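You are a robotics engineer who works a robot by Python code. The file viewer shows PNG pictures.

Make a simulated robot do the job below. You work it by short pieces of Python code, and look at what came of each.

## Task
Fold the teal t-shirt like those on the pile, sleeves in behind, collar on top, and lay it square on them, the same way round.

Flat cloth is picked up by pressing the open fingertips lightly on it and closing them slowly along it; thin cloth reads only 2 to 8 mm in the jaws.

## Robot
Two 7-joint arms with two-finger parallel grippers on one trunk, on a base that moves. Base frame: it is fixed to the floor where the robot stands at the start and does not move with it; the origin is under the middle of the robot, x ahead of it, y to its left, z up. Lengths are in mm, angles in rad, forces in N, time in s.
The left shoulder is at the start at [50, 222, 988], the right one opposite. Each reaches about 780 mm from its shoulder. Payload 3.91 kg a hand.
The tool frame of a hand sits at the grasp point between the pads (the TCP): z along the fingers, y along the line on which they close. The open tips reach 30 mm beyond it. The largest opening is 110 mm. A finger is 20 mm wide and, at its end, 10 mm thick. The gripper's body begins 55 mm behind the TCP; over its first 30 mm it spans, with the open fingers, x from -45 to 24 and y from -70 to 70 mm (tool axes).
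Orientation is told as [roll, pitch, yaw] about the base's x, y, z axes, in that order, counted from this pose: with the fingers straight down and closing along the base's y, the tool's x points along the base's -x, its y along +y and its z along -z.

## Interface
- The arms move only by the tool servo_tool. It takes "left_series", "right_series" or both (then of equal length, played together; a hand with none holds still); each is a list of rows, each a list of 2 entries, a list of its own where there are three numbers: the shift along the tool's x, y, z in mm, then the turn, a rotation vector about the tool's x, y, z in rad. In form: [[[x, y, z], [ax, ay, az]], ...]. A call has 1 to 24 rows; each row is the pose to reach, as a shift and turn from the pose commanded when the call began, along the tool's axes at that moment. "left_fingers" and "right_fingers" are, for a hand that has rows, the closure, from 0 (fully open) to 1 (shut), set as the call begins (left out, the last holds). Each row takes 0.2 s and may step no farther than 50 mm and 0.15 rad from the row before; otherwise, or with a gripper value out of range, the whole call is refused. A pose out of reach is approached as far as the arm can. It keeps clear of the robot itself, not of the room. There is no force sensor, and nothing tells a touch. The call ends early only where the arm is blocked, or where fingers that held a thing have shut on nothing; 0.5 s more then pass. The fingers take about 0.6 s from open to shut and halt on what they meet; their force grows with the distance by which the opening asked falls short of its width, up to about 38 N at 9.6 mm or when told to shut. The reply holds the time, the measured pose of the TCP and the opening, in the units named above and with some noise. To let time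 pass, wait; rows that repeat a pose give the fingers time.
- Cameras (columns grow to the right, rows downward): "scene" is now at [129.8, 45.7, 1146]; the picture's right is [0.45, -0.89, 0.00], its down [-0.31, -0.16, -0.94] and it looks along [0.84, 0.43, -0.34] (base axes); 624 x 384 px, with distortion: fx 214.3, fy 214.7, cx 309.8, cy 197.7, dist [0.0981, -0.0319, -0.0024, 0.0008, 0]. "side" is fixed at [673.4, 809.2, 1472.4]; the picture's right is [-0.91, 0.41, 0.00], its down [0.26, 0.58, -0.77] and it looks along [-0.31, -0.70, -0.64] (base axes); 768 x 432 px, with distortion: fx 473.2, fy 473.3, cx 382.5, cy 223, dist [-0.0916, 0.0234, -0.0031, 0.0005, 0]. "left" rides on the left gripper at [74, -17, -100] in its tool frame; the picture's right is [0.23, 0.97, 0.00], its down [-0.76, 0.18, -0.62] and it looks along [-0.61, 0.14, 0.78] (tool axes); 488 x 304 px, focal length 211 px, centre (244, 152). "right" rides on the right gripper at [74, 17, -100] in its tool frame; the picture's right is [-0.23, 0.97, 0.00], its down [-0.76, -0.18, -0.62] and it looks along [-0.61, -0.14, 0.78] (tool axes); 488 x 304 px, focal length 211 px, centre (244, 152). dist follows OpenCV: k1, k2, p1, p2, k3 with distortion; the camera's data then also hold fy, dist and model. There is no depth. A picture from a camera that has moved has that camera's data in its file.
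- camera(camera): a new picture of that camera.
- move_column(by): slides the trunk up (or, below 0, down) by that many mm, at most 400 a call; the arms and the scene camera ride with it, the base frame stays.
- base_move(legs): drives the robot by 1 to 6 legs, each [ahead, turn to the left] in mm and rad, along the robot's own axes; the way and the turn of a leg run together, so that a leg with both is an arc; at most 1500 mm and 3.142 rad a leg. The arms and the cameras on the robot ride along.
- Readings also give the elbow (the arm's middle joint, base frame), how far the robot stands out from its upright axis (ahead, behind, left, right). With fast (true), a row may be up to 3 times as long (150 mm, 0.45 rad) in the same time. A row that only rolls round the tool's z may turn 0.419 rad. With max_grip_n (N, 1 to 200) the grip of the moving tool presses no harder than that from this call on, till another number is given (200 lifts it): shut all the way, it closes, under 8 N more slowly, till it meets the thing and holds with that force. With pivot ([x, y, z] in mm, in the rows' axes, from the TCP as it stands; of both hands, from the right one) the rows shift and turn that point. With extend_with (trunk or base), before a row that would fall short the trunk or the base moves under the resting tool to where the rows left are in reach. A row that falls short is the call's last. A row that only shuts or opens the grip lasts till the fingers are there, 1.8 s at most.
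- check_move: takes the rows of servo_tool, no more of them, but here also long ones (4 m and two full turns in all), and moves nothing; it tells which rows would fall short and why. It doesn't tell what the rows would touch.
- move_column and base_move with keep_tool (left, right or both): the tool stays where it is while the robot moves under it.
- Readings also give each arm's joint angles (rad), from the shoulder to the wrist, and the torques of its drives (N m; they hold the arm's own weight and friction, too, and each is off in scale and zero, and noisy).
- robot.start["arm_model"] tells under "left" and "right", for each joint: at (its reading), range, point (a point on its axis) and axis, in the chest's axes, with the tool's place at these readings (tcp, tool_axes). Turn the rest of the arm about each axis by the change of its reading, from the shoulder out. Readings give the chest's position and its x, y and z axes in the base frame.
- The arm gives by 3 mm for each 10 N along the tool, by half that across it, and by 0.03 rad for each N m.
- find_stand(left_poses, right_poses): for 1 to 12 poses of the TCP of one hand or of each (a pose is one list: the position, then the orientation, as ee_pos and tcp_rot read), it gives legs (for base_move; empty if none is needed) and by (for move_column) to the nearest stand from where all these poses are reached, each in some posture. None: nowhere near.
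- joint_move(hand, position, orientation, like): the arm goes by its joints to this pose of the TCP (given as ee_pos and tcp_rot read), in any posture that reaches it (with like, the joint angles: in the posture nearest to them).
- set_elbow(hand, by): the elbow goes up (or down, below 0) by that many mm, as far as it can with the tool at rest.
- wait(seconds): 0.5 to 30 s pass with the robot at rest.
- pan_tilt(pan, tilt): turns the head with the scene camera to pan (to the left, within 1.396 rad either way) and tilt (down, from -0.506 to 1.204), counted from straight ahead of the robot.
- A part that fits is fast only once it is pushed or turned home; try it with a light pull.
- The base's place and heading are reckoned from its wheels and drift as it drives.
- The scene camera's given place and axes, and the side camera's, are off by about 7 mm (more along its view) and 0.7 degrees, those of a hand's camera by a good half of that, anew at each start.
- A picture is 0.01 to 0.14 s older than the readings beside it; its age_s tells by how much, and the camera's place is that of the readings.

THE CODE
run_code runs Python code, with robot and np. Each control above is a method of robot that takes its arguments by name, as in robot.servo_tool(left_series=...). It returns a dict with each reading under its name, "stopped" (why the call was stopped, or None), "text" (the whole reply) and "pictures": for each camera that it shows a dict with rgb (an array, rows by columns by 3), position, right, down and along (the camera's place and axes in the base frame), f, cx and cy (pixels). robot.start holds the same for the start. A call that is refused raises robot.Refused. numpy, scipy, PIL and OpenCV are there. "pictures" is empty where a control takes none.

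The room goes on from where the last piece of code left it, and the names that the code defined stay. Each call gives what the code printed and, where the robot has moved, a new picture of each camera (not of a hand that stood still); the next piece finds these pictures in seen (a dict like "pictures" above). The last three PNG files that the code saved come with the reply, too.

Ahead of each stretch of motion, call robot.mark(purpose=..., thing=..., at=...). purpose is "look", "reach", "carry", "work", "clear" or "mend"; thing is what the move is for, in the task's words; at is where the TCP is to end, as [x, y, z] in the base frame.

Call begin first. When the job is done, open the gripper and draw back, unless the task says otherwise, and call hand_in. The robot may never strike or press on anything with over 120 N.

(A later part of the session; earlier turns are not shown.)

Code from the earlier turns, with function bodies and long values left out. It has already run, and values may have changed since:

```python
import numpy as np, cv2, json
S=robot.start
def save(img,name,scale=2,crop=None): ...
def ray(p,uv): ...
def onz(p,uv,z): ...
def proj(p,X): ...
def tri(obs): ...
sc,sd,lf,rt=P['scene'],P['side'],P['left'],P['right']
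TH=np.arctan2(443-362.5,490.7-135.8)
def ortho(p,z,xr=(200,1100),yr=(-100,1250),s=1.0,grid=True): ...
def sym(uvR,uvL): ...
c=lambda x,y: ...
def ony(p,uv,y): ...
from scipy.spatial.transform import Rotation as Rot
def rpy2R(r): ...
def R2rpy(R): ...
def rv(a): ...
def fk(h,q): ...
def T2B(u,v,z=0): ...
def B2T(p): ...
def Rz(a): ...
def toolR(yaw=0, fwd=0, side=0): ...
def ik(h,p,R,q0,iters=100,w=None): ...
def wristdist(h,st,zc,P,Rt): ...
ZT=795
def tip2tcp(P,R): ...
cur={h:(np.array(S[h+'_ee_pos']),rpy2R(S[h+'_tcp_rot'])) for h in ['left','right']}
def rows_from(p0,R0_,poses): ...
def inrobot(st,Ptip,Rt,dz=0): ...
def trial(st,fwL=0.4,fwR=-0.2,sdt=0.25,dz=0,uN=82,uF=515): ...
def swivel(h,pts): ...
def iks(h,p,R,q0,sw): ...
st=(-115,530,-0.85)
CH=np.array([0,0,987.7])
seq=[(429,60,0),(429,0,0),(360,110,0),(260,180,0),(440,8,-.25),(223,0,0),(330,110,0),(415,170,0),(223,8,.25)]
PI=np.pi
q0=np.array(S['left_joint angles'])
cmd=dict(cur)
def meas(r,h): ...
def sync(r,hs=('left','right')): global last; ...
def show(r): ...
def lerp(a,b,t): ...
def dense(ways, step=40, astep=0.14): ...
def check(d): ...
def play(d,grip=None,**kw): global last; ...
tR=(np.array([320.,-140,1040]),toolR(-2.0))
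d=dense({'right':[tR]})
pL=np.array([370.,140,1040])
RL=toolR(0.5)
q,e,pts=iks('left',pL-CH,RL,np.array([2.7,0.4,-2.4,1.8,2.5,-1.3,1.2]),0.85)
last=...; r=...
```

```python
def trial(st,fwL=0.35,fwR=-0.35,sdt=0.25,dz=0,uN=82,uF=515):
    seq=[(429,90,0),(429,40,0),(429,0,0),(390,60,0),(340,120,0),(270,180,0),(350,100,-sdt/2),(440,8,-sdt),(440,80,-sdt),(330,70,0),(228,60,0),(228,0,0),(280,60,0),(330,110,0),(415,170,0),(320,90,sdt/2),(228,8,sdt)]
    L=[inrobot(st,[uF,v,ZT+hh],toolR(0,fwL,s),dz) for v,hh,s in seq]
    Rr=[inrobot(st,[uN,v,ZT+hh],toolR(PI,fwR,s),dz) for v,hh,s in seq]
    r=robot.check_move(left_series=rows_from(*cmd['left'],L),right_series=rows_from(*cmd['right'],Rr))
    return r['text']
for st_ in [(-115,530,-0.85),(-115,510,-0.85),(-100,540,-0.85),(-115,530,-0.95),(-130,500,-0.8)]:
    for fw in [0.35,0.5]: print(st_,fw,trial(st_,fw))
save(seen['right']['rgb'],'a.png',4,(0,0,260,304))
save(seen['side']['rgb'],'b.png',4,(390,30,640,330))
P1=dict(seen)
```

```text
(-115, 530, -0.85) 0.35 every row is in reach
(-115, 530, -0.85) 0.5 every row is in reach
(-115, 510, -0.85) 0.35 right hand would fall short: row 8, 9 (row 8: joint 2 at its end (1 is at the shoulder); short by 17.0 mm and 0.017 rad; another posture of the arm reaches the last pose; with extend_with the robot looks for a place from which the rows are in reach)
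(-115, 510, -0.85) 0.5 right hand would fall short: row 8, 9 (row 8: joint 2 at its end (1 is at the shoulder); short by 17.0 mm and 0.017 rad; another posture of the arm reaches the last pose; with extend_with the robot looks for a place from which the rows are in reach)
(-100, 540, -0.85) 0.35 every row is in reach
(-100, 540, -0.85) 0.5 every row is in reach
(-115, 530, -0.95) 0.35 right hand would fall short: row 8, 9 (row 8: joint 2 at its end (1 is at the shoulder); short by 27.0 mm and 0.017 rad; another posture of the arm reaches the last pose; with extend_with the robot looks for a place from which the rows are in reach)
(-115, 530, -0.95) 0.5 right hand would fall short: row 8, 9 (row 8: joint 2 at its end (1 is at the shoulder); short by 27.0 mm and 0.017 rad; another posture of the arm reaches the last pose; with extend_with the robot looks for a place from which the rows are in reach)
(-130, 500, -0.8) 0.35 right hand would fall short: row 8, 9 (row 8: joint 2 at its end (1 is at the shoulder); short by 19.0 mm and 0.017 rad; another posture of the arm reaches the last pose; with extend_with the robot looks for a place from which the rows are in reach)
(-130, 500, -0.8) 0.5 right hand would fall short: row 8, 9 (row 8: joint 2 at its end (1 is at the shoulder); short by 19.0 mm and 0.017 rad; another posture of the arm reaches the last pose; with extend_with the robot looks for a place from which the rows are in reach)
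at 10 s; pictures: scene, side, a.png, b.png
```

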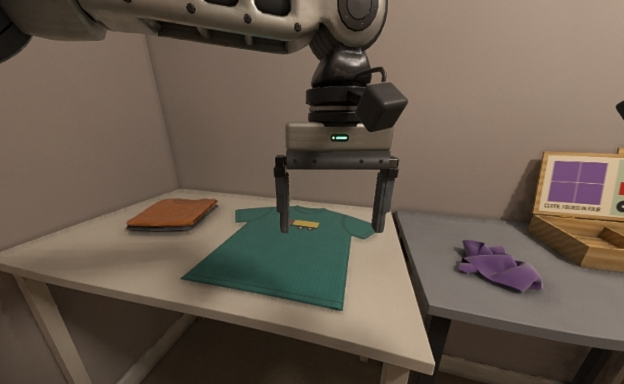

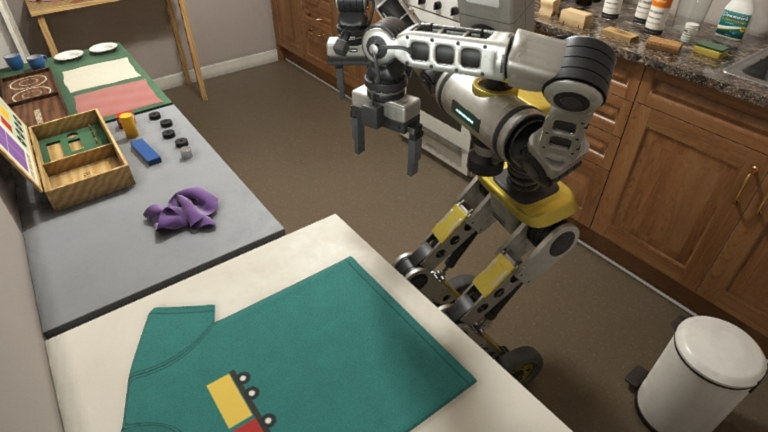

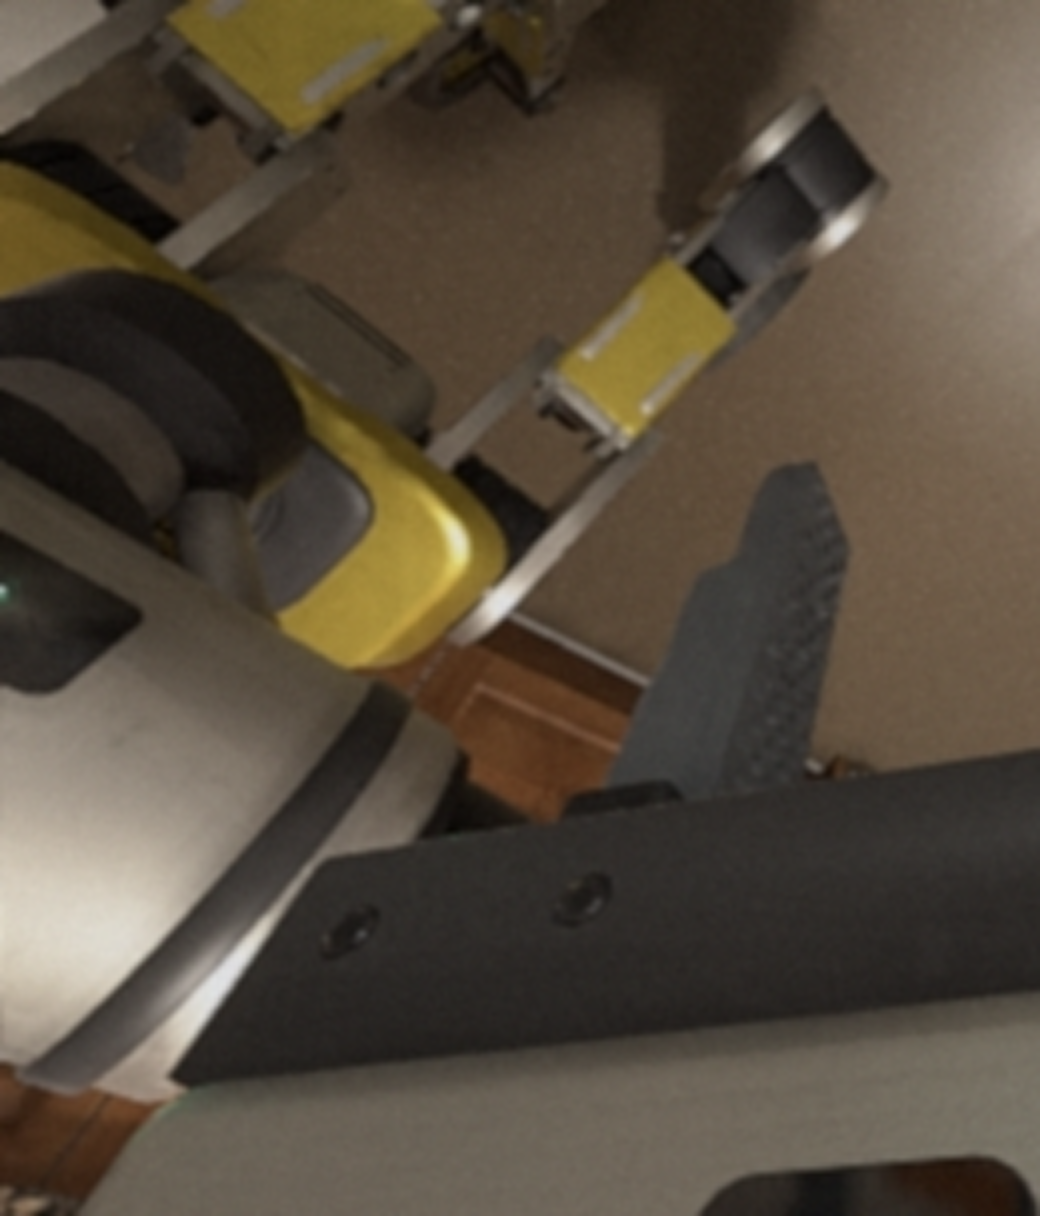

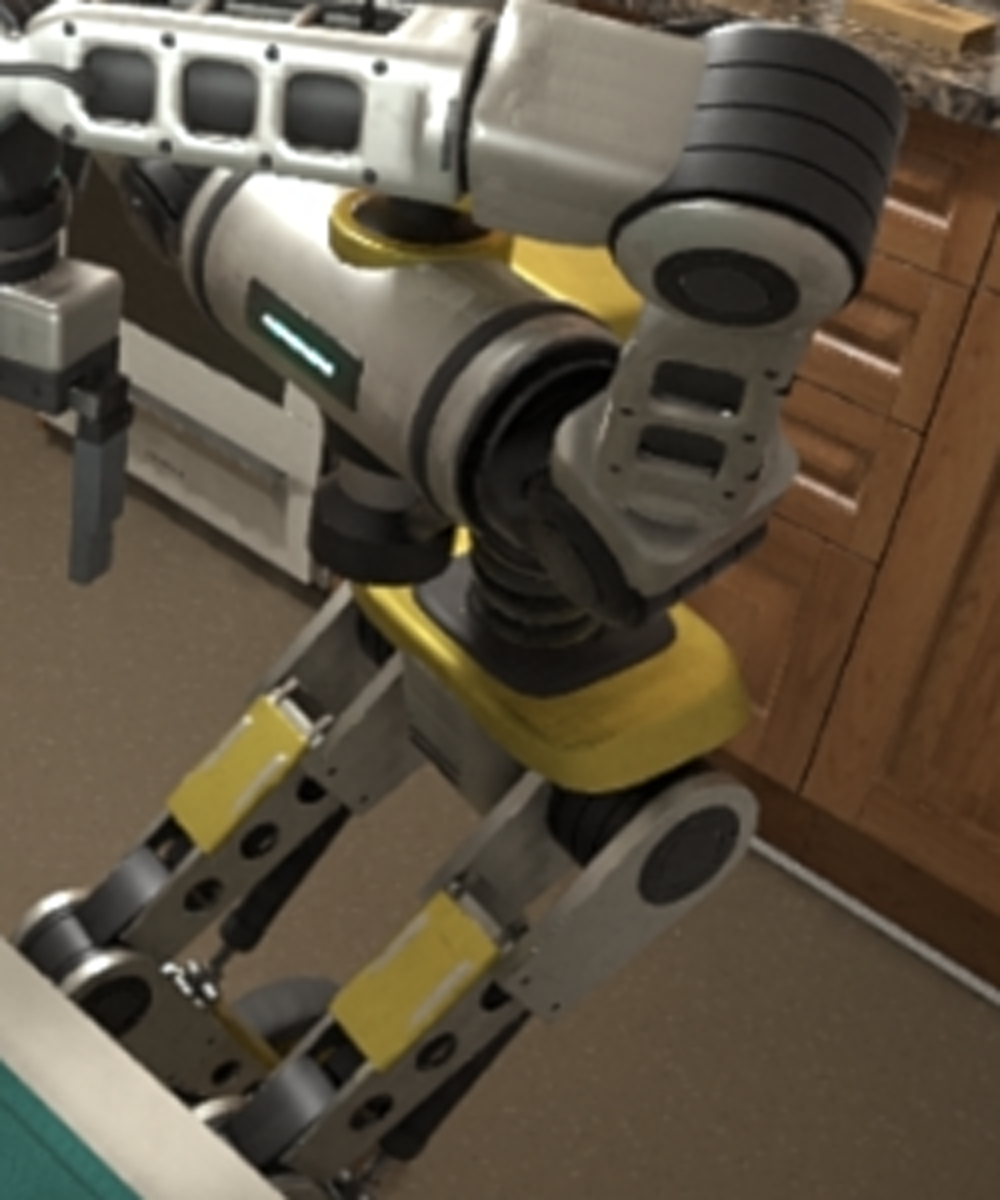

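```python
print('puck',ony(sd,(390+385/4,30+575/4),0),ony(sd,(390+385/4,30+520/4),0))
st=(-105,538,-0.85)
tb=T2B(st[0],st[1]);a=np.arctan2(tb[1],tb[0]);L=np.hypot(tb[0],tb[1]);hd=st[2]+TH
print(tb,a,L,hd)
robot.mark(purpose='reach',thing='teal t-shirt',at=(tb+Rz(hd)@cmd['left'][0]).tolist())
r=robot.base_move(legs=[[0,float(a)],[float(L),0],[0,float(hd-a)]]);print(r['text'][:200]);sync(r);show(r)
robot.mark(purpose='look',thing='teal t-shirt',at=cmd['left'][0].tolist())
r=robot.pan_tilt(pan=0.47,tilt=0.8);sync(r)
```

```text
puck [ 26.  -0. 804.] [ 33.   0. 846.]
[199.59 486.45   0.  ] 1.1814353056503035 525.8009430459676 -0.6269496926352321
time: 19.4
left_ee_pos: [155.7, 744.8, 1039.7]
left_tcp_rot: [-0.002, -0.002, 1.681]
left_grip_width: 109.9
left_joint angles: [2.702, 0.51, -2.218, 1.737, 2.489, -1.532, 1.374]
left_joint torques: [7
t 19.4 stopped stopped in leg 2: the robot was blocked (the scanner: something stands in the base's way); the commanded pose is now the measured one base [146.1, 345.3, 1.182] chest [145.0, 349.7, 987.3] out [420.0, 290.0, 430.0, 460.0]
left tcp [ 155.7  744.8 1039.7] tipT [ -90.6  799.7 1009.7] err [0. 0. 0.] [0. 0. 0.] w 109.9 
    q [2.702, 0.51, -2.218, 1.737, 2.489, -1.532, 1.374] elbT [-377.  763. 1224.] tq [7.53, -1.05, 3.12, -4.54, 0.08, -0.01, 0.04]
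right tcp [ 396.1  592.7 1040.3] tipT [ 110.1  598.1 1010.3] err [0. 0. 0.] [0. 0. 0.] w 50.5 
    q [2.656, 0.648, -2.005, 1.902, -0.702, 1.613, -0.063] elbT [ 228.  336. 1203.] tq [8.48, -1.53, 3.72, -3.61, -0.06, -0.02, -0.02]
at 21 s; pictures: scene, right, left, side
```

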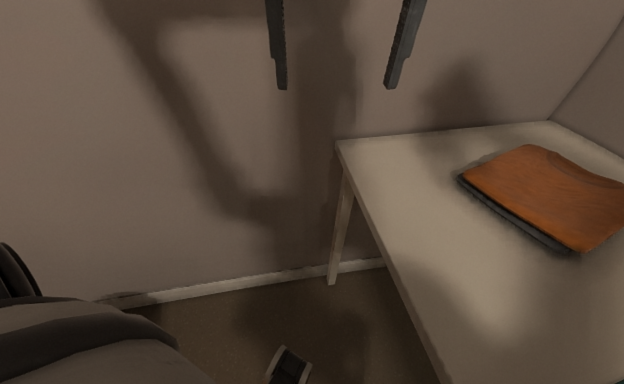

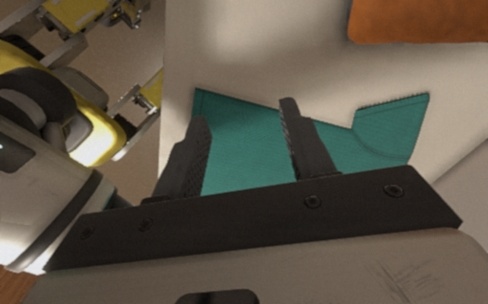

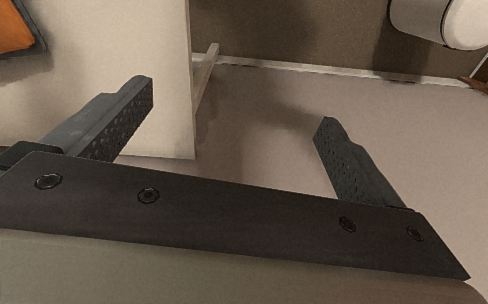

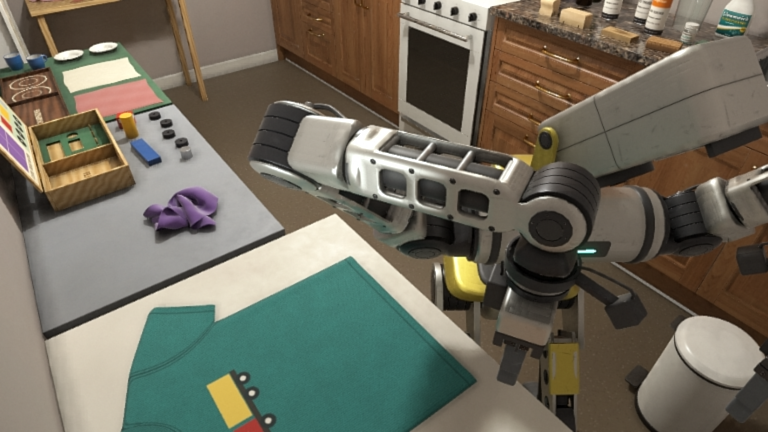

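```python
P2=dict(seen)
print(r['text'])
save(seen['scene']['rgb'],'a.png',4,(290,100,624,384))
save(seen['left']['rgb'],'b.png',4,(0,0,300,200))
save(seen['right']['rgb'],'c.png',3)
def TP(Ptip,Rt):
    p=tip2tcp(Ptip,Rt);return T2B(*p),Rz(TH)@Rt
def aspose(pr): return pr[0].tolist()+R2rpy(pr[1]).tolist()
def standof(res):
    x,y,h=last['robot x, y, heading']
    for a,t in res.get('legs') or []:
        if abs(t)<1e-6: x+=a*np.cos(h);y+=a*np.sin(h)
        else:
            Rr=a/t;x+=Rr*(np.sin(h+t)-np.sin(h));y+=-Rr*(np.cos(h+t)-np.cos(h));h+=t
    return B2T([x,y])[:2].round(),round(h-TH,3)
seq=[(429,0,0),(270,180,0),(440,8,-.25),(228,0,0),(415,170,0),(228,8,.25)]
res=robot.find_stand(left_poses=[aspose(TP([515,v,ZT+hh],toolR(0,.35,s))) for v,hh,s in seq],right_poses=[aspose(TP([82,v,ZT+hh],toolR(PI,-.35,s))) for v,hh,s in seq])
print(res,standof(res))
```

```text
time: 20.7
left_ee_pos: [155.7, 744.8, 1039.7]
left_tcp_rot: [-0.002, -0.002, 1.681]
left_grip_width: 109.9
left_joint angles: [2.702, 0.51, -2.218, 1.737, 2.489, -1.532, 1.374]
left_joint torques: [7.55, -1.03, 3.3, -4.63, 0.05, -0.05, 0.01]
left_elbow: [-116.0, 646.0, 1224.0]
right_ee_pos: [396.1, 592.8, 1040.3]
right_tcp_rot: [-0.003, 0.0, -0.819]
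right_grip_width: 50.5
right_joint angles: [2.656, 0.648, -2.005, 1.902, -0.702, 1.613, -0.063]
right_joint torques: [8.45, -1.55, 3.7, -3.54, -0.06, -0.02, -0.02]
right_elbow: [569.0, 363.0, 1203.0]
trunk travel left (down, up): [-229.0, 253.0]
robot x, y, heading: [146.1, 345.3, 1.182]
stands out: [420.0, 290.0, 430.0, 460.0]
chest position: [145.0, 349.7, 987.3]
chest axes: [[0.3795, 0.9252, 0.0], [-0.9252, 0.3795, 0.0], [0.0, 0.0, 1.0]]
head pan, tilt: [0.471, 0.799]
{'stopped': None, 'text': 'legs: None\nby: None', 'legs': None, 'by': None, 'pictures': {}} (array([-188.,  412.]), np.float64(0.959))
at 21 s; pictures: scene, side, a.png, b.png, c.png
```

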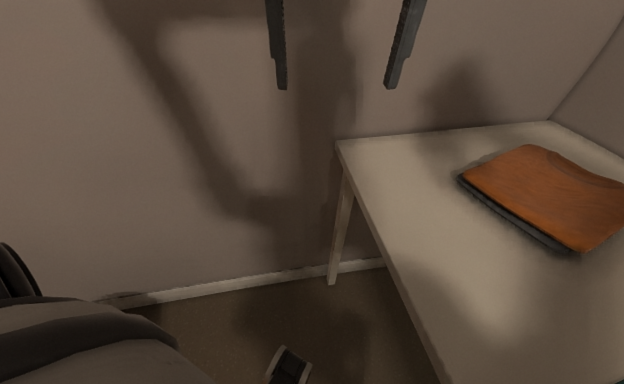

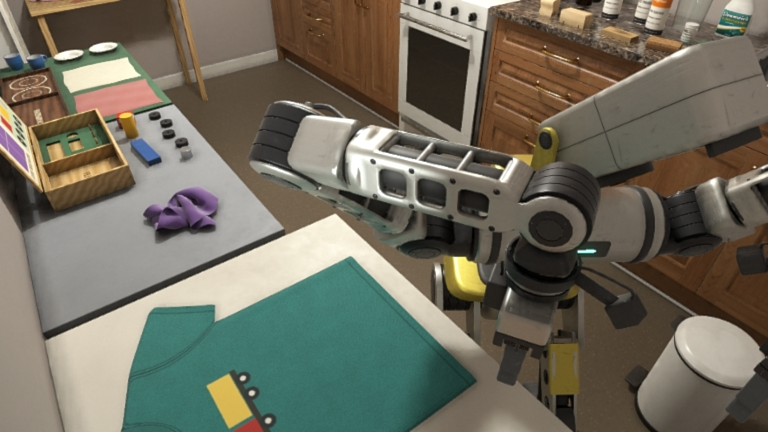

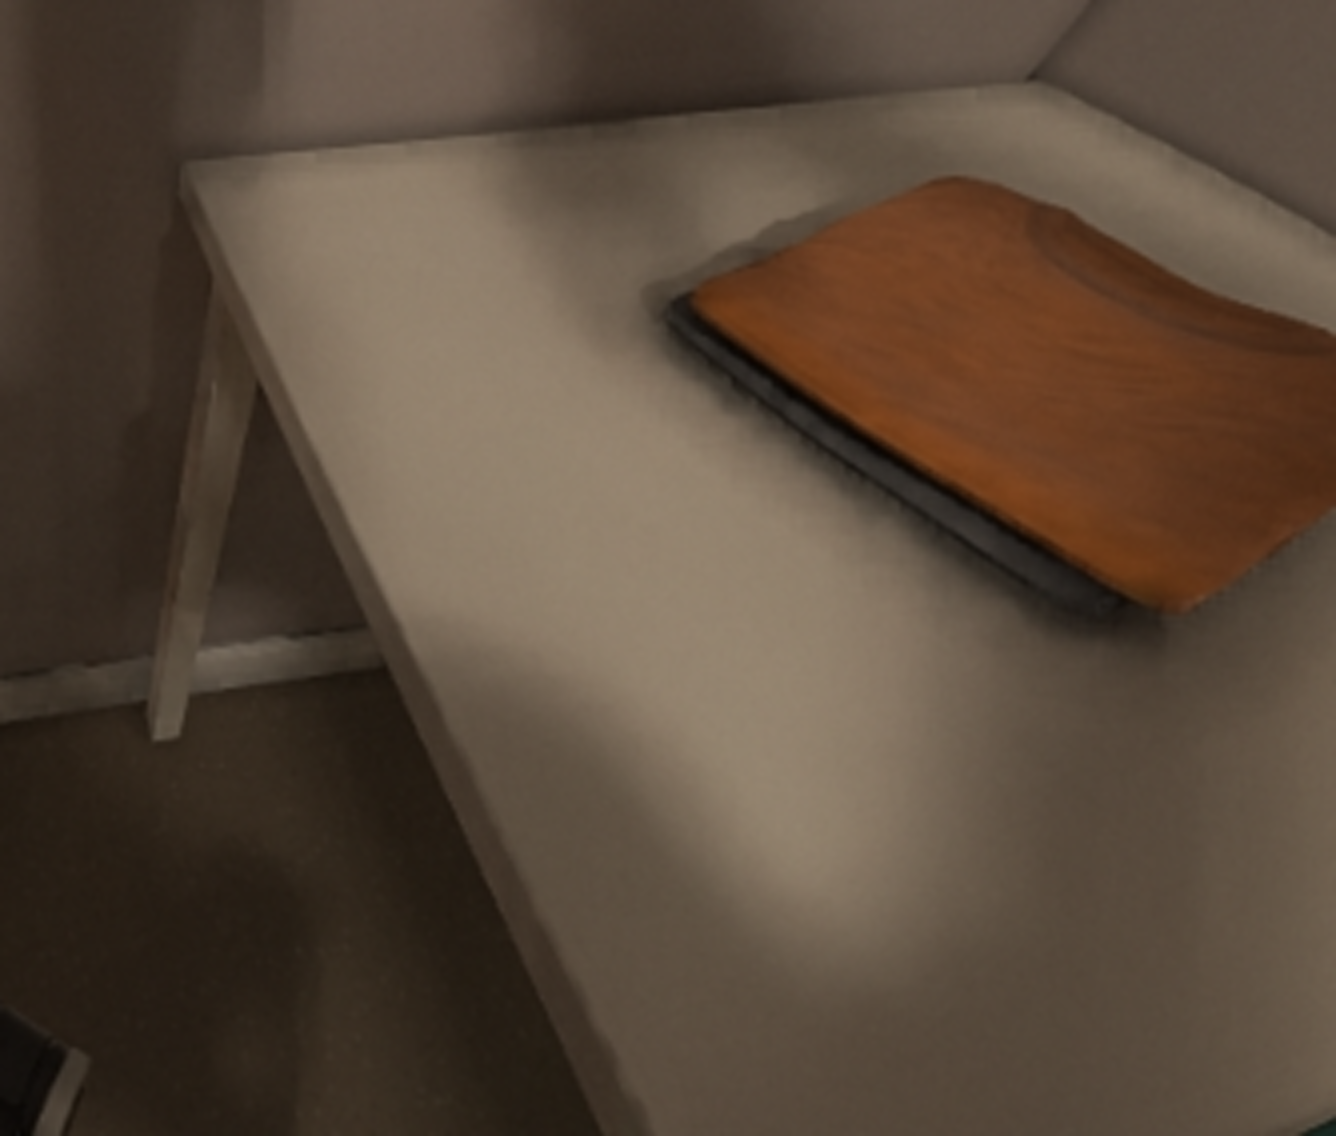

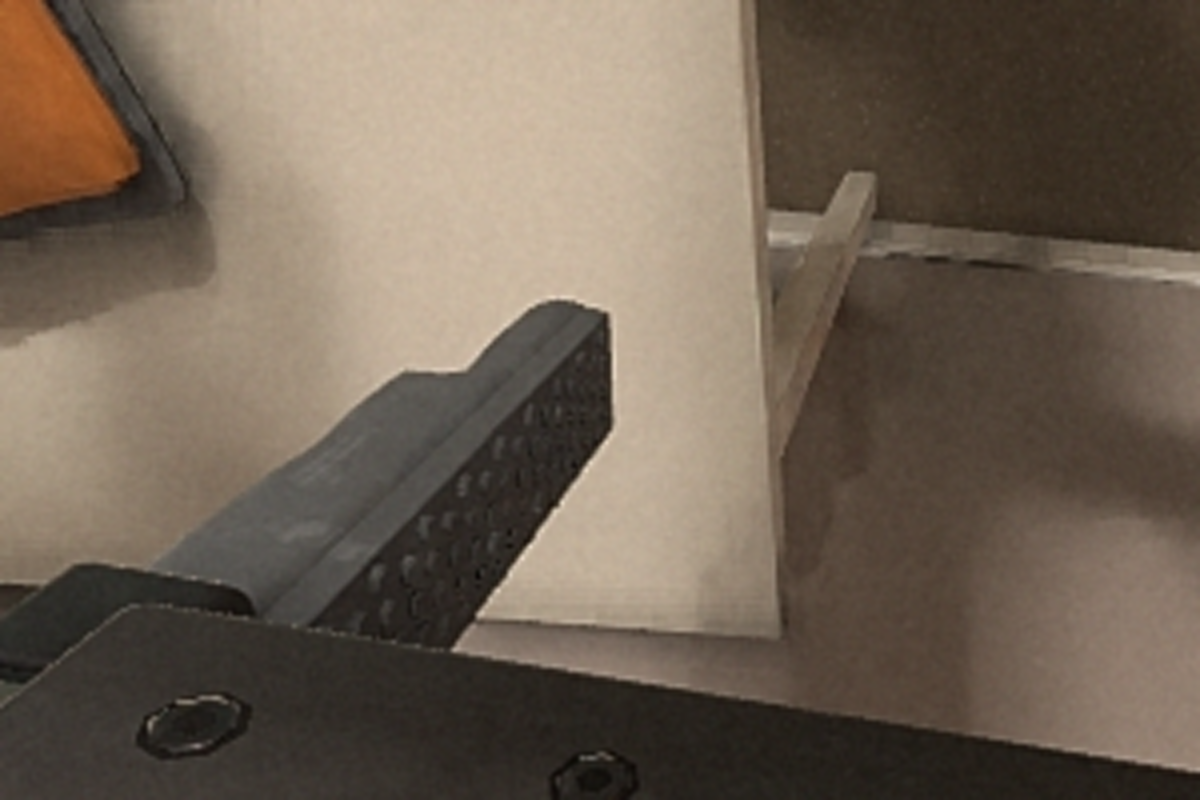

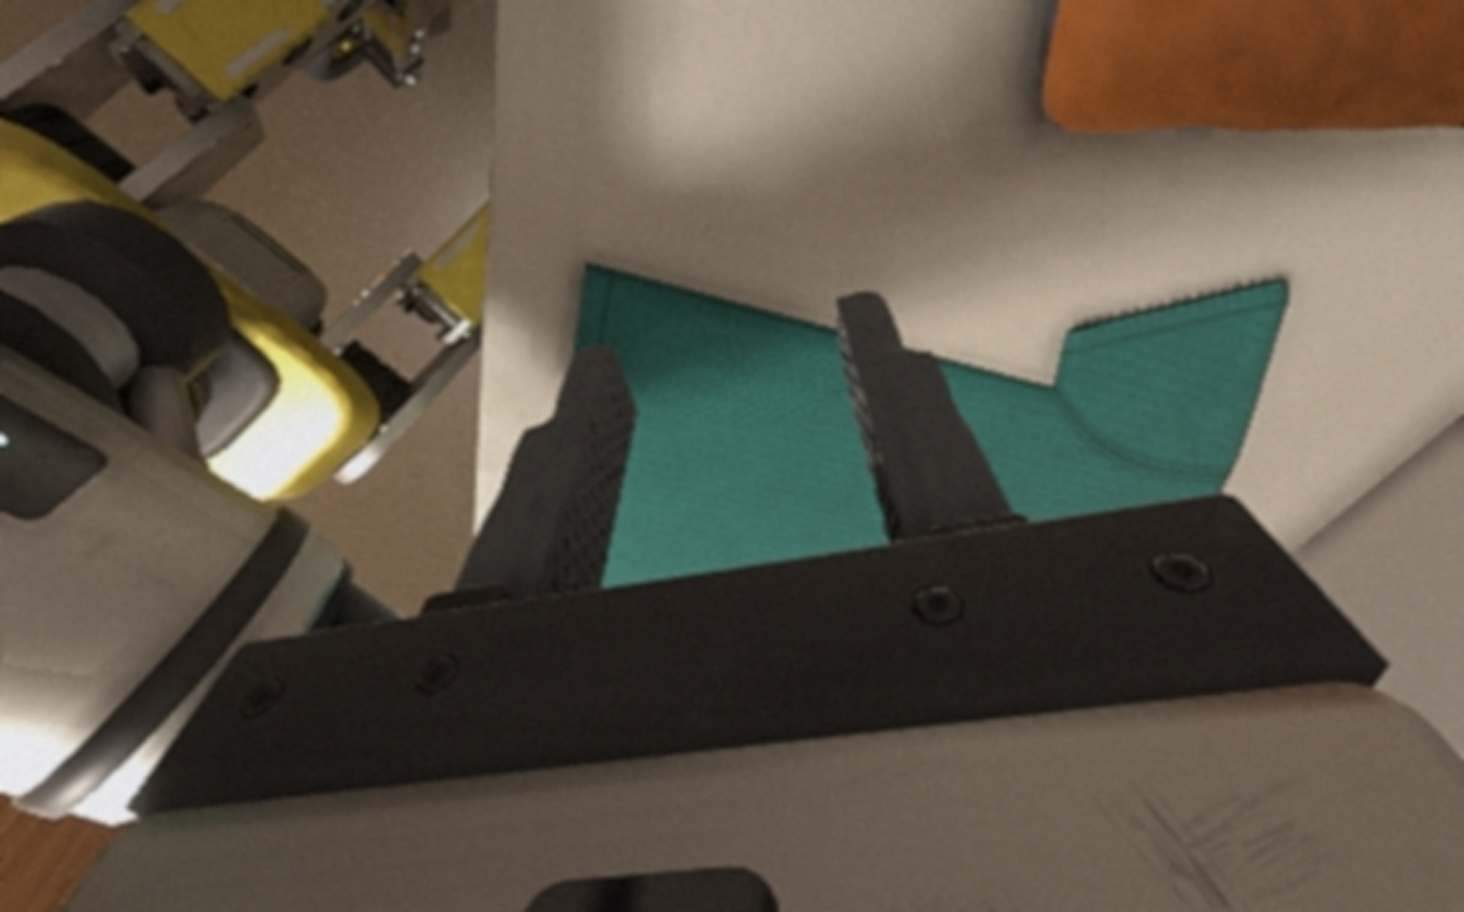

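```python
import time
t0=time.time()
for hand in ['left','right']:
  for u in [300,400,450,500,550,600]:
    for v in [228,429]:
        res=robot.find_stand(**{hand+'_poses':[aspose(TP([u,v,ZT+20],toolR(0,0,0)))]})
        print(hand,u,v,res['legs'],res['by'],standof(res) if res['legs'] is not None else None)
print(time.time()-t0)
```

```text
left 300 228 [[-75.0, 0.0], [0.0, -1.571]] 0.0 (array([-231.,  351.]), np.float64(-0.612))
left 300 429 [[0.0, -1.047]] 0.0 (array([-188.,  412.]), np.float64(-0.088))
left 400 228 [[0.0, -1.571], [75.0, 0.0]] -100.0 (array([-127.,  369.]), np.float64(-0.612))
left 400 429 [[0.0, -1.571]] -100.0 (array([-188.,  412.]), np.float64(-0.612))
left 450 228 [[0.0, -1.571], [75.0, 0.0]] -100.0 (array([-127.,  369.]), np.float64(-0.612))
left 450 429 [[0.0, -1.571], [75.0, 0.0]] -100.0 (array([-127.,  369.]), np.float64(-0.612))
left 500 228 None None None
left 500 429 [[0.0, -1.571], [75.0, 0.0]] -100.0 (array([-127.,  369.]), np.float64(-0.612))
left 550 228 None None None
left 550 429 [[0.0, -1.571], [75.0, 0.0]] -100.0 (array([-127.,  369.]), np.float64(-0.612))
left 600 228 None None None
left 600 429 None None None
right 300 228 [] 0.0 (array([-188.,  412.]), np.float64(0.959))
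right 300 429 [] 0.0 (array([-188.,  412.]), np.float64(0.959))
right 400 228 [] 0.0 (array([-188.,  412.]), np.float64(0.959))
right 400 429 [] 0.0 (array([-188.,  412.]), np.float64(0.959))
right 450 228 [] 0.0 (array([-188.,  412.]), np.float64(0.959))
right 450 429 [] 0.0 (array([-188.,  412.]), np.float64(0.959))
right 500 228 [[0.0, -1.571], [75.0, 0.0], [0.0, 1.571]] -100.0 (array([-127.,  369.]), np.float64(0.959))
right 500 429 [[0.0, -1.571], [75.0, 0.0], [0.0, 1.571]] -100.0 (array([-127.,  369.]), np.float64(0.959))
right 550 228 [[0.0, -1.571], [75.0, 0.0], [0.0, 1.571]] -100.0 (array([-127.,  369.]), np.float64(0.959))
right 550 429 [[0.0, -1.571], [75.0, 0.0], [0.0, 1.833]] -100.0 (array([-127.,  369.]), np.float64(1.221))
right 600 228 [[0.0, -1.571], [75.0, 0.0], [0.0, 1.571]] -100.0 (array([-127.,  369.]), np.float64(0.959))
right 600 429 [[0.0, -1.571], [75.0, 0.0], [0.0, 1.833]] -100.0 (array([-127.,  369.]), np.float64(1.221))
3.5184309482574463
at 21 s; pictures: scene, side
```

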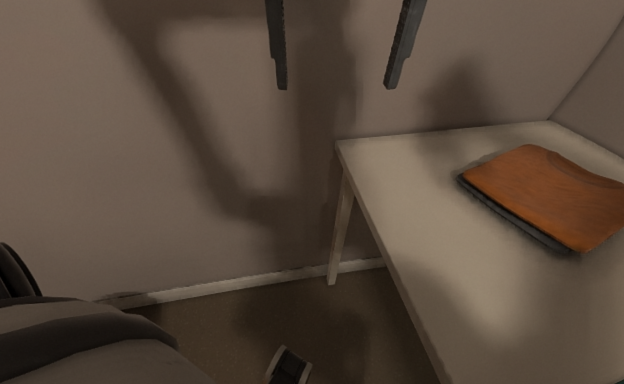

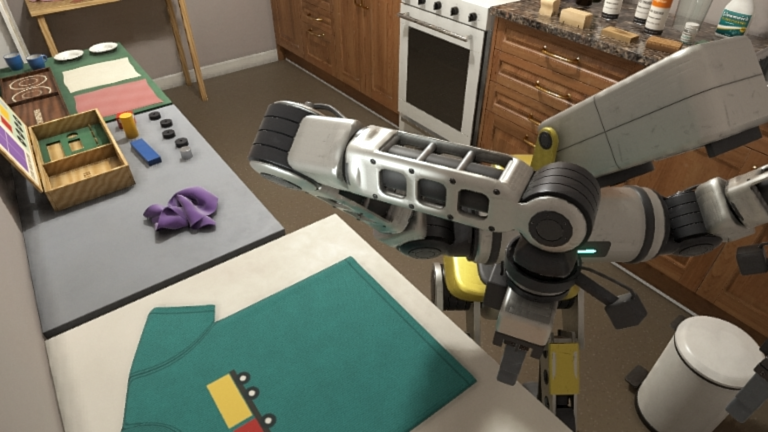

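```python
QS=[[1.4,0.1,0,0.5,0,0,0],[-1.0,0.3,0,0.5,0,0,0],[0.3,1.45,0,0.5,0,0,0],[2.7,0.1,0,0.5,0,0,0],[-0.5,0.15,0,0.5,0,0,0]]
def allowed(i,j,k,by):
    x,y,h=last['robot x, y, heading'];ch=np.array(last['chest position'])
    c=ch+Rz(h)@np.array([75*i,75*j,by]);hh=h+k*PI/12
    a={}
    for hand in ['left','right']:
        a[hand+'_poses']=[]
        for q in QS:
            p,R,_,_=fk(hand,q);a[hand+'_poses'].append(aspose((c+Rz(hh)@p,Rz(hh)@R)))
    res=robot.find_stand(**a)
    return B2T(c)[0].round(),round(hh-TH,2),by,(None if res['legs'] is None else (standof(res)[0].tolist(),standof(res)[1],res['by']))
t0=time.time()
print(allowed(-1,0,-6,0));print(allowed(0,-1,-6,-100));print(allowed(0,0,-6,0));print(allowed(0,0,-6,-100));print(allowed(0,0,-6,-50));print(allowed(-2,0,-6,-50));print(allowed(-2,0,-6,100))
print(time.time()-t0)
```

```text
(np.float64(-232.0), np.float64(-0.61), 0, None)
(np.float64(-127.0), np.float64(-0.61), -100, None)
(np.float64(-188.0), np.float64(-0.61), 0, None)
(np.float64(-188.0), np.float64(-0.61), -100, None)
(np.float64(-188.0), np.float64(-0.61), -50, None)
(np.float64(-275.0), np.float64(-0.61), -50, None)
(np.float64(-275.0), np.float64(-0.61), 100, None)
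0.7260184288024902
at 21 s; pictures: scene, side
```

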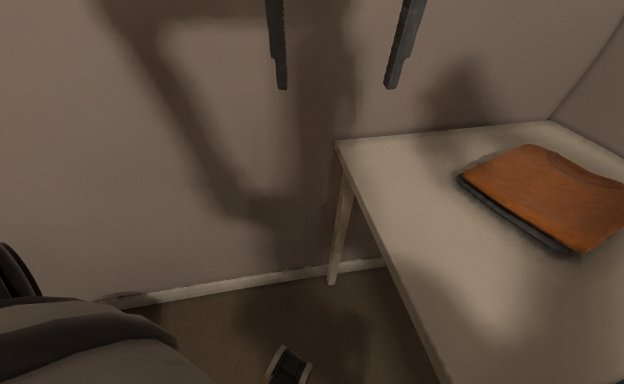

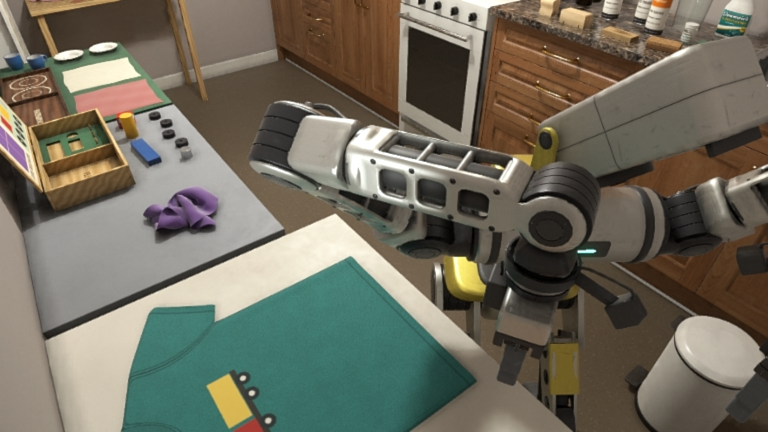

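```python
def allowed(i,j,k,by,QS):
    x,y,h=last['robot x, y, heading'];ch=np.array(last['chest position'])
    c=ch+Rz(h)@np.array([75*i,75*j,by]);hh=h+k*PI/12
    a={}
    for hand in ['left','right']:
        a[hand+'_poses']=[]
        for q in QS:
            p,R,_,_=fk(hand,q);a[hand+'_poses'].append(aspose((c+Rz(hh)@p,Rz(hh)@R)))
    res=robot.find_stand(**a)
    return B2T(c)[:2].round().tolist(),round(hh-TH,2),by,(None if res['legs'] is None else (standof(res)[0].tolist(),float(standof(res)[1]),res['by']))
e=0.7
QQ=dict(fw=[1.4,0.15,0,e,0,0.5,0],back=[-0.9,0.3,0,e,0,.5,0],out=[0.3,1.3,0,e,0,.5,0],up=[2.5,0.2,0,e,0,.5,0],down=[-0.4,0.2,0,e,0,.5,0])
for n,q in QQ.items():
    print(n,allowed(0,0,0,0,[q]),allowed(-1,0,-6,0,[q]),allowed(0,-1,-6,-100,[q]))
```

```text
fw ([-188.0, 417.0], np.float64(0.96), 0, ([-225.0, 621.0], 0.959, 0.0)) ([-232.0, 355.0], np.float64(-0.61), 0, ([-256.0, 185.0], -0.612, 100.0)) ([-127.0, 374.0], np.float64(-0.61), -100, None)
back ([-188.0, 417.0], np.float64(0.96), 0, ([-188.0, 412.0], 0.959, -200.0)) ([-232.0, 355.0], np.float64(-0.61), 0, ([-416.0, 480.0], 0.435, -200.0)) ([-127.0, 374.0], np.float64(-0.61), -100, ([-311.0, 498.0], -0.088, -200.0))
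out ([-188.0, 417.0], np.float64(0.96), 0, ([-145.0, 474.0], 0.959, -100.0)) ([-232.0, 355.0], np.float64(-0.61), 0, ([-170.0, 308.0], -0.612, -100.0)) ([-127.0, 374.0], np.float64(-0.61), -100, None)
up ([-188.0, 417.0], np.float64(0.96), 0, ([-188.0, 412.0], 0.959, 100.0)) ([-232.0, 355.0], np.float64(-0.61), 0, ([-188.0, 412.0], -0.088, 200.0)) ([-127.0, 374.0], np.float64(-0.61), -100, ([-188.0, 412.0], -0.088, 200.0))
down ([-188.0, 417.0], np.float64(0.96), 0, ([-231.0, 351.0], 0.959, -100.0)) ([-232.0, 355.0], np.float64(-0.61), 0, ([-293.0, 394.0], 0.436, -200.0)) ([-127.0, 374.0], np.float64(-0.61), -100, ([-188.0, 412.0], -0.088, -200.0))
at 21 s; pictures: scene, side
```

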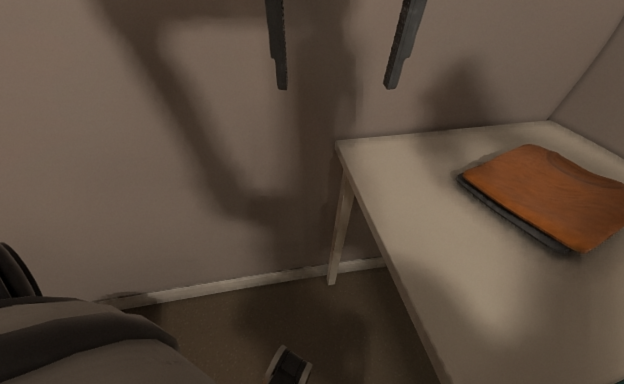

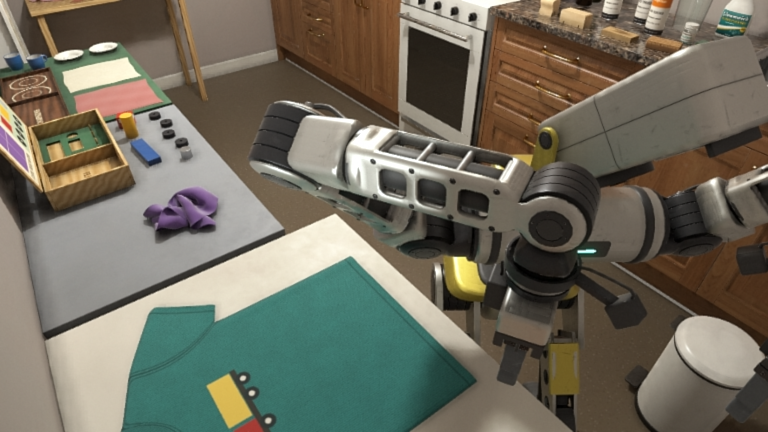

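```python
rng=np.random.default_rng(0);stands=set();t0=time.time();n=0
while time.time()-t0<45:
    hand=rng.choice(['left','right']);n+=1
    u=rng.uniform(300,650);v=rng.uniform(100,900);z=ZT+rng.choice([20,100,200,300,400])
    res=robot.find_stand(**{hand+'_poses':[aspose(TP([u,v,z],toolR(0,rng.uniform(0,0.4),0)))]})
    if res['legs'] is not None:
        s_=standof(res);stands.add((res['by'],round(float(s_[1]),2),float(s_[0][0]),float(s_[0][1])))
print(n)
import collections
g=collections.defaultdict(list)
for by,h,u,v in stands: g[(by,h)].append((int(u),int(v)))
for k in sorted(g): print(k,sorted(g[k],reverse=True)[:5])
```

```text
328
(-100.0, -0.61) [(-120, 639), (-127, 369), (-145, 474)]
(-100.0, -0.09) [(-127, 369)]
(-100.0, 0.96) [(-120, 639), (-127, 369)]
(-100.0, 1.22) [(-120, 639), (-127, 369), (-145, 474)]
(-100.0, 1.48) [(-120, 639)]
(0.0, -0.61) [(-256, 185)]
(0.0, -0.09) [(-60, -319), (-145, 474), (-170, 308), (-188, 412)]
(0.0, 0.96) [(-188, 412), (-207, 517), (-225, 621)]
(0.0, 1.22) [(-207, 517)]
(0.0, 1.48) [(-188, 412)]
(100.0, -0.61) [(-60, -319), (-207, 517)]
(100.0, -0.09) [(-145, 474), (-170, 308), (-188, 412)]
(100.0, 0.43) [(-170, 308)]
(100.0, 0.96) [(-188, 412), (-207, 517), (-225, 621)]
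(100.0, 1.22) [(-207, 517), (-225, 621)]
(100.0, 1.48) [(-188, 412)]
(200.0, -0.61) [(-60, -319), (-207, 517), (-225, 621), (-231, 351), (-256, 185)]
(200.0, -0.09) [(-60, -319), (-145, 474), (-164, 578), (-170, 308), (-188, 412)]
(200.0, 0.96) [(-188, 412), (-207, 517), (-225, 621)]
(200.0, 1.22) [(-207, 517), (-225, 621)]
(200.0, 1.48) [(-60, -319), (-188, 412), (-207, 517), (-225, 621)]
(200.0, 2.01) [(-121, -276)]
at 21 s; pictures: scene, side
```

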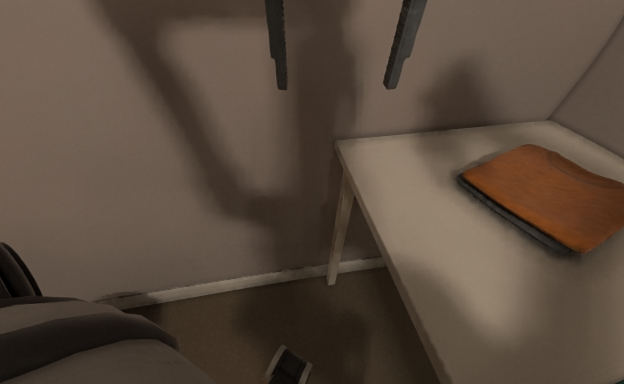

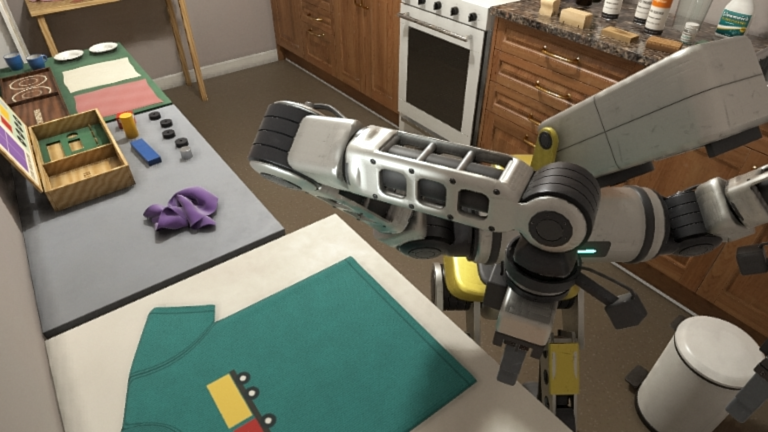

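```python
robot.mark(purpose='reach',thing='teal t-shirt',at=(cmd['left'][0]-[0,0,50]).tolist())
r=robot.move_column(by=-50);sync(r);show(r)
def survey(T=25):
    stands=set();t0=time.time()
    while time.time()-t0<T:
        hand=rng.choice(['left','right'])
        u=rng.uniform(350,650);v=rng.uniform(150,900);z=ZT+rng.choice([20,60,100,150])
        res=robot.find_stand(**{hand+'_poses':[aspose(TP([u,v,z],toolR(0,rng.uniform(0,0.4),0)))]})
        if res['legs'] is not None:
            s_=standof(res);stands.add((res['by'],round(float(s_[1]),2),float(s_[0][0]),float(s_[0][1])))
    g=collections.defaultdict(list)
    for by,h,u,v in stands: g[(by,h)].append((int(u),int(v)))
    for k in sorted(g): print(k,sorted(g[k],reverse=True)[:5])
survey()
```

```text
t 21.9 stopped None base [146.1, 345.3, 1.182] chest [145.1, 349.7, 937.7] out [420.0, 290.0, 430.0, 460.0]
left tcp [155.9 744.9 990.3] tipT [-90.4 799.8 960.3] err [0. 0. 0.] [0. 0. 0.] w 109.9 
    q [2.702, 0.51, -2.22, 1.735, 2.489, -1.532, 1.372] elbT [-378.  762. 1175.] tq [7.14, -1.13, 2.89, -4.43, 0.01, 0.07, 0.08]
right tcp [395.9 592.8 990.7] tipT [109.9 598.2 960.7] err [0. 0. 0.] [0. 0. 0.] w 50.5 
    q [2.656, 0.646, -2.005, 1.901, -0.702, 1.613, -0.063] elbT [ 228.  336. 1154.] tq [8.09, -1.03, 3.47, -3.38, -0.14, -0.11, 0.02]
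(0.0, -0.61) [(-207, 517), (-231, 351), (-256, 185)]
(0.0, -0.09) [(-145, 474), (-170, 308), (-188, 412)]
(0.0, 0.96) [(-188, 412), (-207, 517)]
(0.0, 1.22) [(-207, 517)]
(0.0, 1.48) [(-225, 621)]
(100.0, -0.61) [(-60, -319), (-207, 517), (-225, 621), (-231, 351)]
(100.0, -0.09) [(-145, 474), (-164, 578), (-170, 308), (-188, 412)]
(100.0, 0.96) [(-188, 412), (-207, 517)]
(100.0, 1.22) [(-225, 621)]
(100.0, 1.48) [(-188, 412), (-207, 517), (-225, 621)]
(200.0, -0.61) [(-60, -319), (-207, 517), (-231, 351), (-256, 185)]
(200.0, -0.09) [(-145, 474), (-170, 308)]
(200.0, 0.96) [(-188, 412)]
(200.0, 1.48) [(-188, 412), (-225, 621)]
at 22 s; pictures: scene, right, left, side
```

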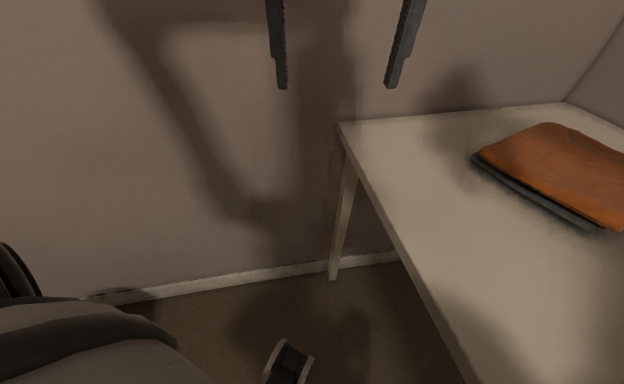

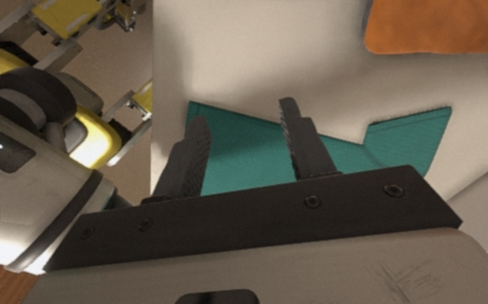

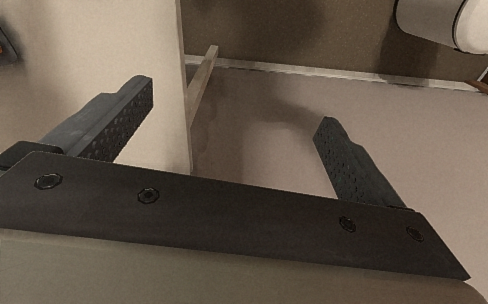

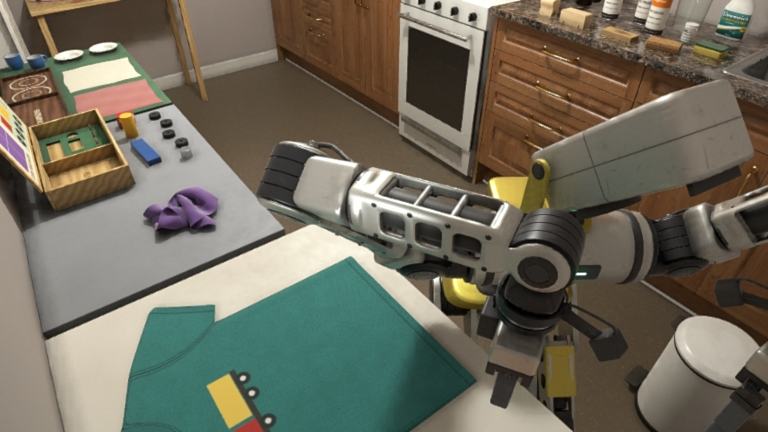

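```python
def robot2base(pr):
    ch=np.array(last['chest position']);h=last['robot x, y, heading'][2]
    return np.r_[ch[:2],0]+Rz(h)@pr[0],Rz(h)@pr[1]
def trial(st,seq,fwL=0.5,fwR=-0.1,dz=0,uN=82,uF=520):
    L=[robot2base(inrobot(st,[uF,v,ZT+hh],toolR(0,fwL,s),dz)) for v,hh,s in seq]
    Rr=[robot2base(inrobot(st,[uN,v,ZT+hh],toolR(PI,fwR,s),dz)) for v,hh,s in seq]
    r=robot.check_move(left_series=rows_from(*cmd['left'],L),right_series=rows_from(*cmd['right'],Rr))
    return r['text'].replace('with extend_with the robot looks for a place from which the rows are in reach','')[:330]
s1=[(429,90,0),(429,40,0),(429,0,0),(390,70,-.1),(330,140,-.2),(265,188,-.3),(350,100,-.3),(450,8,-.3),(460,60,-.3)]
s2=[(330,90,0),(240,60,0),(240,0,0),(280,70,.1),(340,135,.2),(425,185,.25),(330,90,.25),(240,8,.25),(235,60,.2)]
for dz in [0,70]:
  for vc in [412,490,520]:
    for psi in [-0.45,-0.55,-0.65]: print('F1',dz,vc,psi,trial((-188,vc,psi),s1,dz=dz))
    for psi in [-0.65,-0.78,-0.9]: print('F2',dz,vc,psi,trial((-188,vc,psi),s2,dz=dz))
```

```text
F1 0 412 -0.45 right hand would fall short: row 8, 9 (row 8: the arm would meet the robot's body; short by 57.0 mm and 0.0 rad; no clear posture reaches the last pose from here; it does with the tool turned by [0.0, 0.262, -0.017] rad about the base axes; )
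F1 0 412 -0.55 right hand would fall short: row 8, 9 (row 8: the arm would meet the robot's body; short by 91.0 mm and 0.0 rad; no clear posture reaches the last pose from here; it does with the tool turned by [-0.07, 0.524, -0.052] rad about the base axes; )
F1 0 412 -0.65 right hand would fall short: row 1, 8, 9 (row 1: the arm would meet the robot's body; short by 9.0 mm and 0.017 rad; no clear posture reaches the last pose from here; it does with the tool turned by [-0.122, 0.506, -0.052] rad about the base axes; )
F2 0 412 -0.65 every row is in reach
F2 0 412 -0.78 right hand would fall short: row 6 (row 6: the arm would meet the robot's body; short by 9.0 mm and 0.0 rad; the last pose is in reach with the trunk moved by 50.0 mm; )
F2 0 412 -0.9 right hand would fall short: row 6, 7 (row 6: the arm would meet the robot's body; short by 49.0 mm and 0.017 rad; the last pose is in reach with the trunk moved by 150.0 mm; )
F1 0 490 -0.45 left hand would fall short: row 6, 7 (row 6: the arm is stretched; short by 64.0 mm and 0.087 rad; another posture of the arm reaches the last pose; )
F1 0 490 -0.55 left hand would fall short: row 6 (row 6: the arm is stretched; short by 22.0 mm and 0.035 rad; another posture of the arm reaches the last pose; )
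F1 0 490 -0.65 right hand would fall short: row 8, 9 (row 8: the arm would meet the robot's body; short by 23.0 mm and 0.0 rad; no clear posture reaches the last pose from here; it does with the base -100.0 mm ahead and 0.0 to the left and the trunk moved by 150.0; it does with the tool turned by [-0.052, 0.262, -0.017] rad about the base axes
F2 0 490 -0.65 left hand would fall short: row 2, 8, 9 (row 2: the arm is stretched; short by 11.0 mm and 0.0 rad; no clear posture reaches the last pose from here; it does with the base 100.0 mm ahead and 0.0 to the left; it does with the tool turned by [0.401, -0.227, -0.244] rad about the base axes; )
F2 0 490 -0.78 left hand would fall short: row 9 (row 9: the arm is stretched; short by 53.0 mm and 0.035 rad; the last pose is in reach with the trunk moved by 50.0 mm; )
F2 0 490 -0.9 every row is in reach
F1 0 520 -0.45 left hand would fall short: row 5, 6, 7 (row 5: joint 4 at its end (1 is at the shoulder); short by 19.0 mm and 0.017 rad; another posture of the arm reaches the last pose; )
F1 0 520 -0.55 left hand would fall short: row 6, 7 (row 6: the arm is stretched; short by 54.0 mm and 0.07 rad; another posture of the arm reaches the last pose; )
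F1 0 520 -0.65 left hand would fall short: row 6 (row 6: the arm is stretched; short by 15.0 mm and 0.017 rad; another posture of the arm reaches the last pose; )
F2 0 520 -0.65 left hand would fall short: row 2, 3, 4, 5, 7, 8, 9 (row 2: the arm is stretched; short by 46.0 mm and 0.0 rad; no clear posture reaches the last pose from here; it does with the base 100.0 mm ahead and 0.0 to the left and the trunk moved by 150.0; )
F2 0 520 -0.78 left hand would fall short: row 8, 9 (row 8: joint 4 at its end (1 is at the shoulder); short by 51.0 mm and 0.0 rad; no clear posture reaches the last pose from here; it does with the base 100.0 mm ahead and 0.0 to the left; it does with the tool turned by [0.419, -0.175, -0.244] rad about the base axes; )
F2 0 520 -0.9 left hand would fall short: row 9 (row 9: the arm is stretched; short by 8.0 mm and 0.0 rad; the last pose is in reach with the trunk moved by 50.0 mm; )
F1 70 412 -0.45 right hand would fall short: row 8, 9 (row 8: joint 2 at its end (1 is at the shoulder); short by 41.0 mm and 0.017 rad; no clear posture reaches the last pose from here; it does with the tool turned by [0.0, 0.262, -0.017] rad about the base axes; )
F1 70 412 -0.55 right hand would fall short: row 8, 9 (row 8: the arm would meet the robot's body; short by 91.0 mm and 0.0 rad; no clear posture reaches the last pose from here; it does with the tool turned by [-0.07, 0.524, -0.052] rad about the base axes; )
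F1 70 412 -0.65 right hand would fall short: row 3, 8, 9 (row 3: joint 2 at its end (1 is at the shoulder); short by 10.0 mm and 0.017 rad; no clear posture reaches the last pose from here; it does with the tool turned by [-0.122, 0.506, -0.052] rad about the base axes; )
F2 70 412 -0.65 every row is in reach
F2 70 412 -0.78 every row is in reach
F2 70 412 -0.9 right hand would fall short: row 6 (row 6: the arm would meet the robot's body; short by 37.0 mm and 0.017 rad; the last pose is in reach with the trunk moved by 100.0 mm; )
F1 70 490 -0.45 left hand would fall short: row 6 (row 6: joint 4 at its end (1 is at the shoulder); short by 21.0 mm and 0.017 rad; another posture of the arm reaches the last pose; )
F1 70 490 -0.55 every row is in reach
F1 70 490 -0.65 right hand would fall short: row 8, 9 (row 8: joint 2 at its end (1 is at the shoulder); short by 12.0 mm and 0.0 rad; no clear posture reaches the last pose from here; it does with the base -100.0 mm ahead and 0.0 to the left and the trunk moved by 150.0; it does with the tool turned by [-0.052, 0.262, -0.017] rad about the bas
F2 70 490 -0.65 left hand would fall short: row 8, 9 (row 8: the arm is stretched; short by 57.0 mm and 0.0 rad; no clear posture reaches the last pose from here; it does with the base 100.0 mm ahead and 0.0 to the left; it does with the tool turned by [0.401, -0.227, -0.244] rad about the base axes; )
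F2 70 490 -0.78 every row is in reach
F2 70 490 -0.9 every row is in reach
F1 70 520 -0.45 left hand would fall short: row 6, 7 (row 6: joint 4 at its end (1 is at the shoulder); short by 58.0 mm and 0.07 rad; another posture of the arm reaches the last pose; )
F1 70 520 -0.55 left hand would fall short: row 6 (row 6: the arm is stretched; short by 13.0 mm and 0.017 rad; another posture of the arm reaches the last pose; )
F1 70 520 -0.65 every row is in reach
F2 70 520 -0.65 left hand would fall short: row 2, 3, 4, 8, 9 (row 2: the arm is stretched; short by 29.0 mm and 0.0 rad; no clear posture reaches the last pose from here; it does with the base 100.0 mm ahead and 0.0 to the left; )
F2 70 520 -0.78 left hand would fall short: row 8, 9 (row 8: the arm is stretched; short by 40.0 mm and 0.0 rad; no clear posture reaches the last pose from here; it does with the base 100.0 mm ahead and 0.0 to the left; it does with the tool turned by [0.419, -0.175, -0.244] rad about the base axes; )
F2 70 520 -0.9 every row is in reach
at 22 s; pictures: scene, side
```

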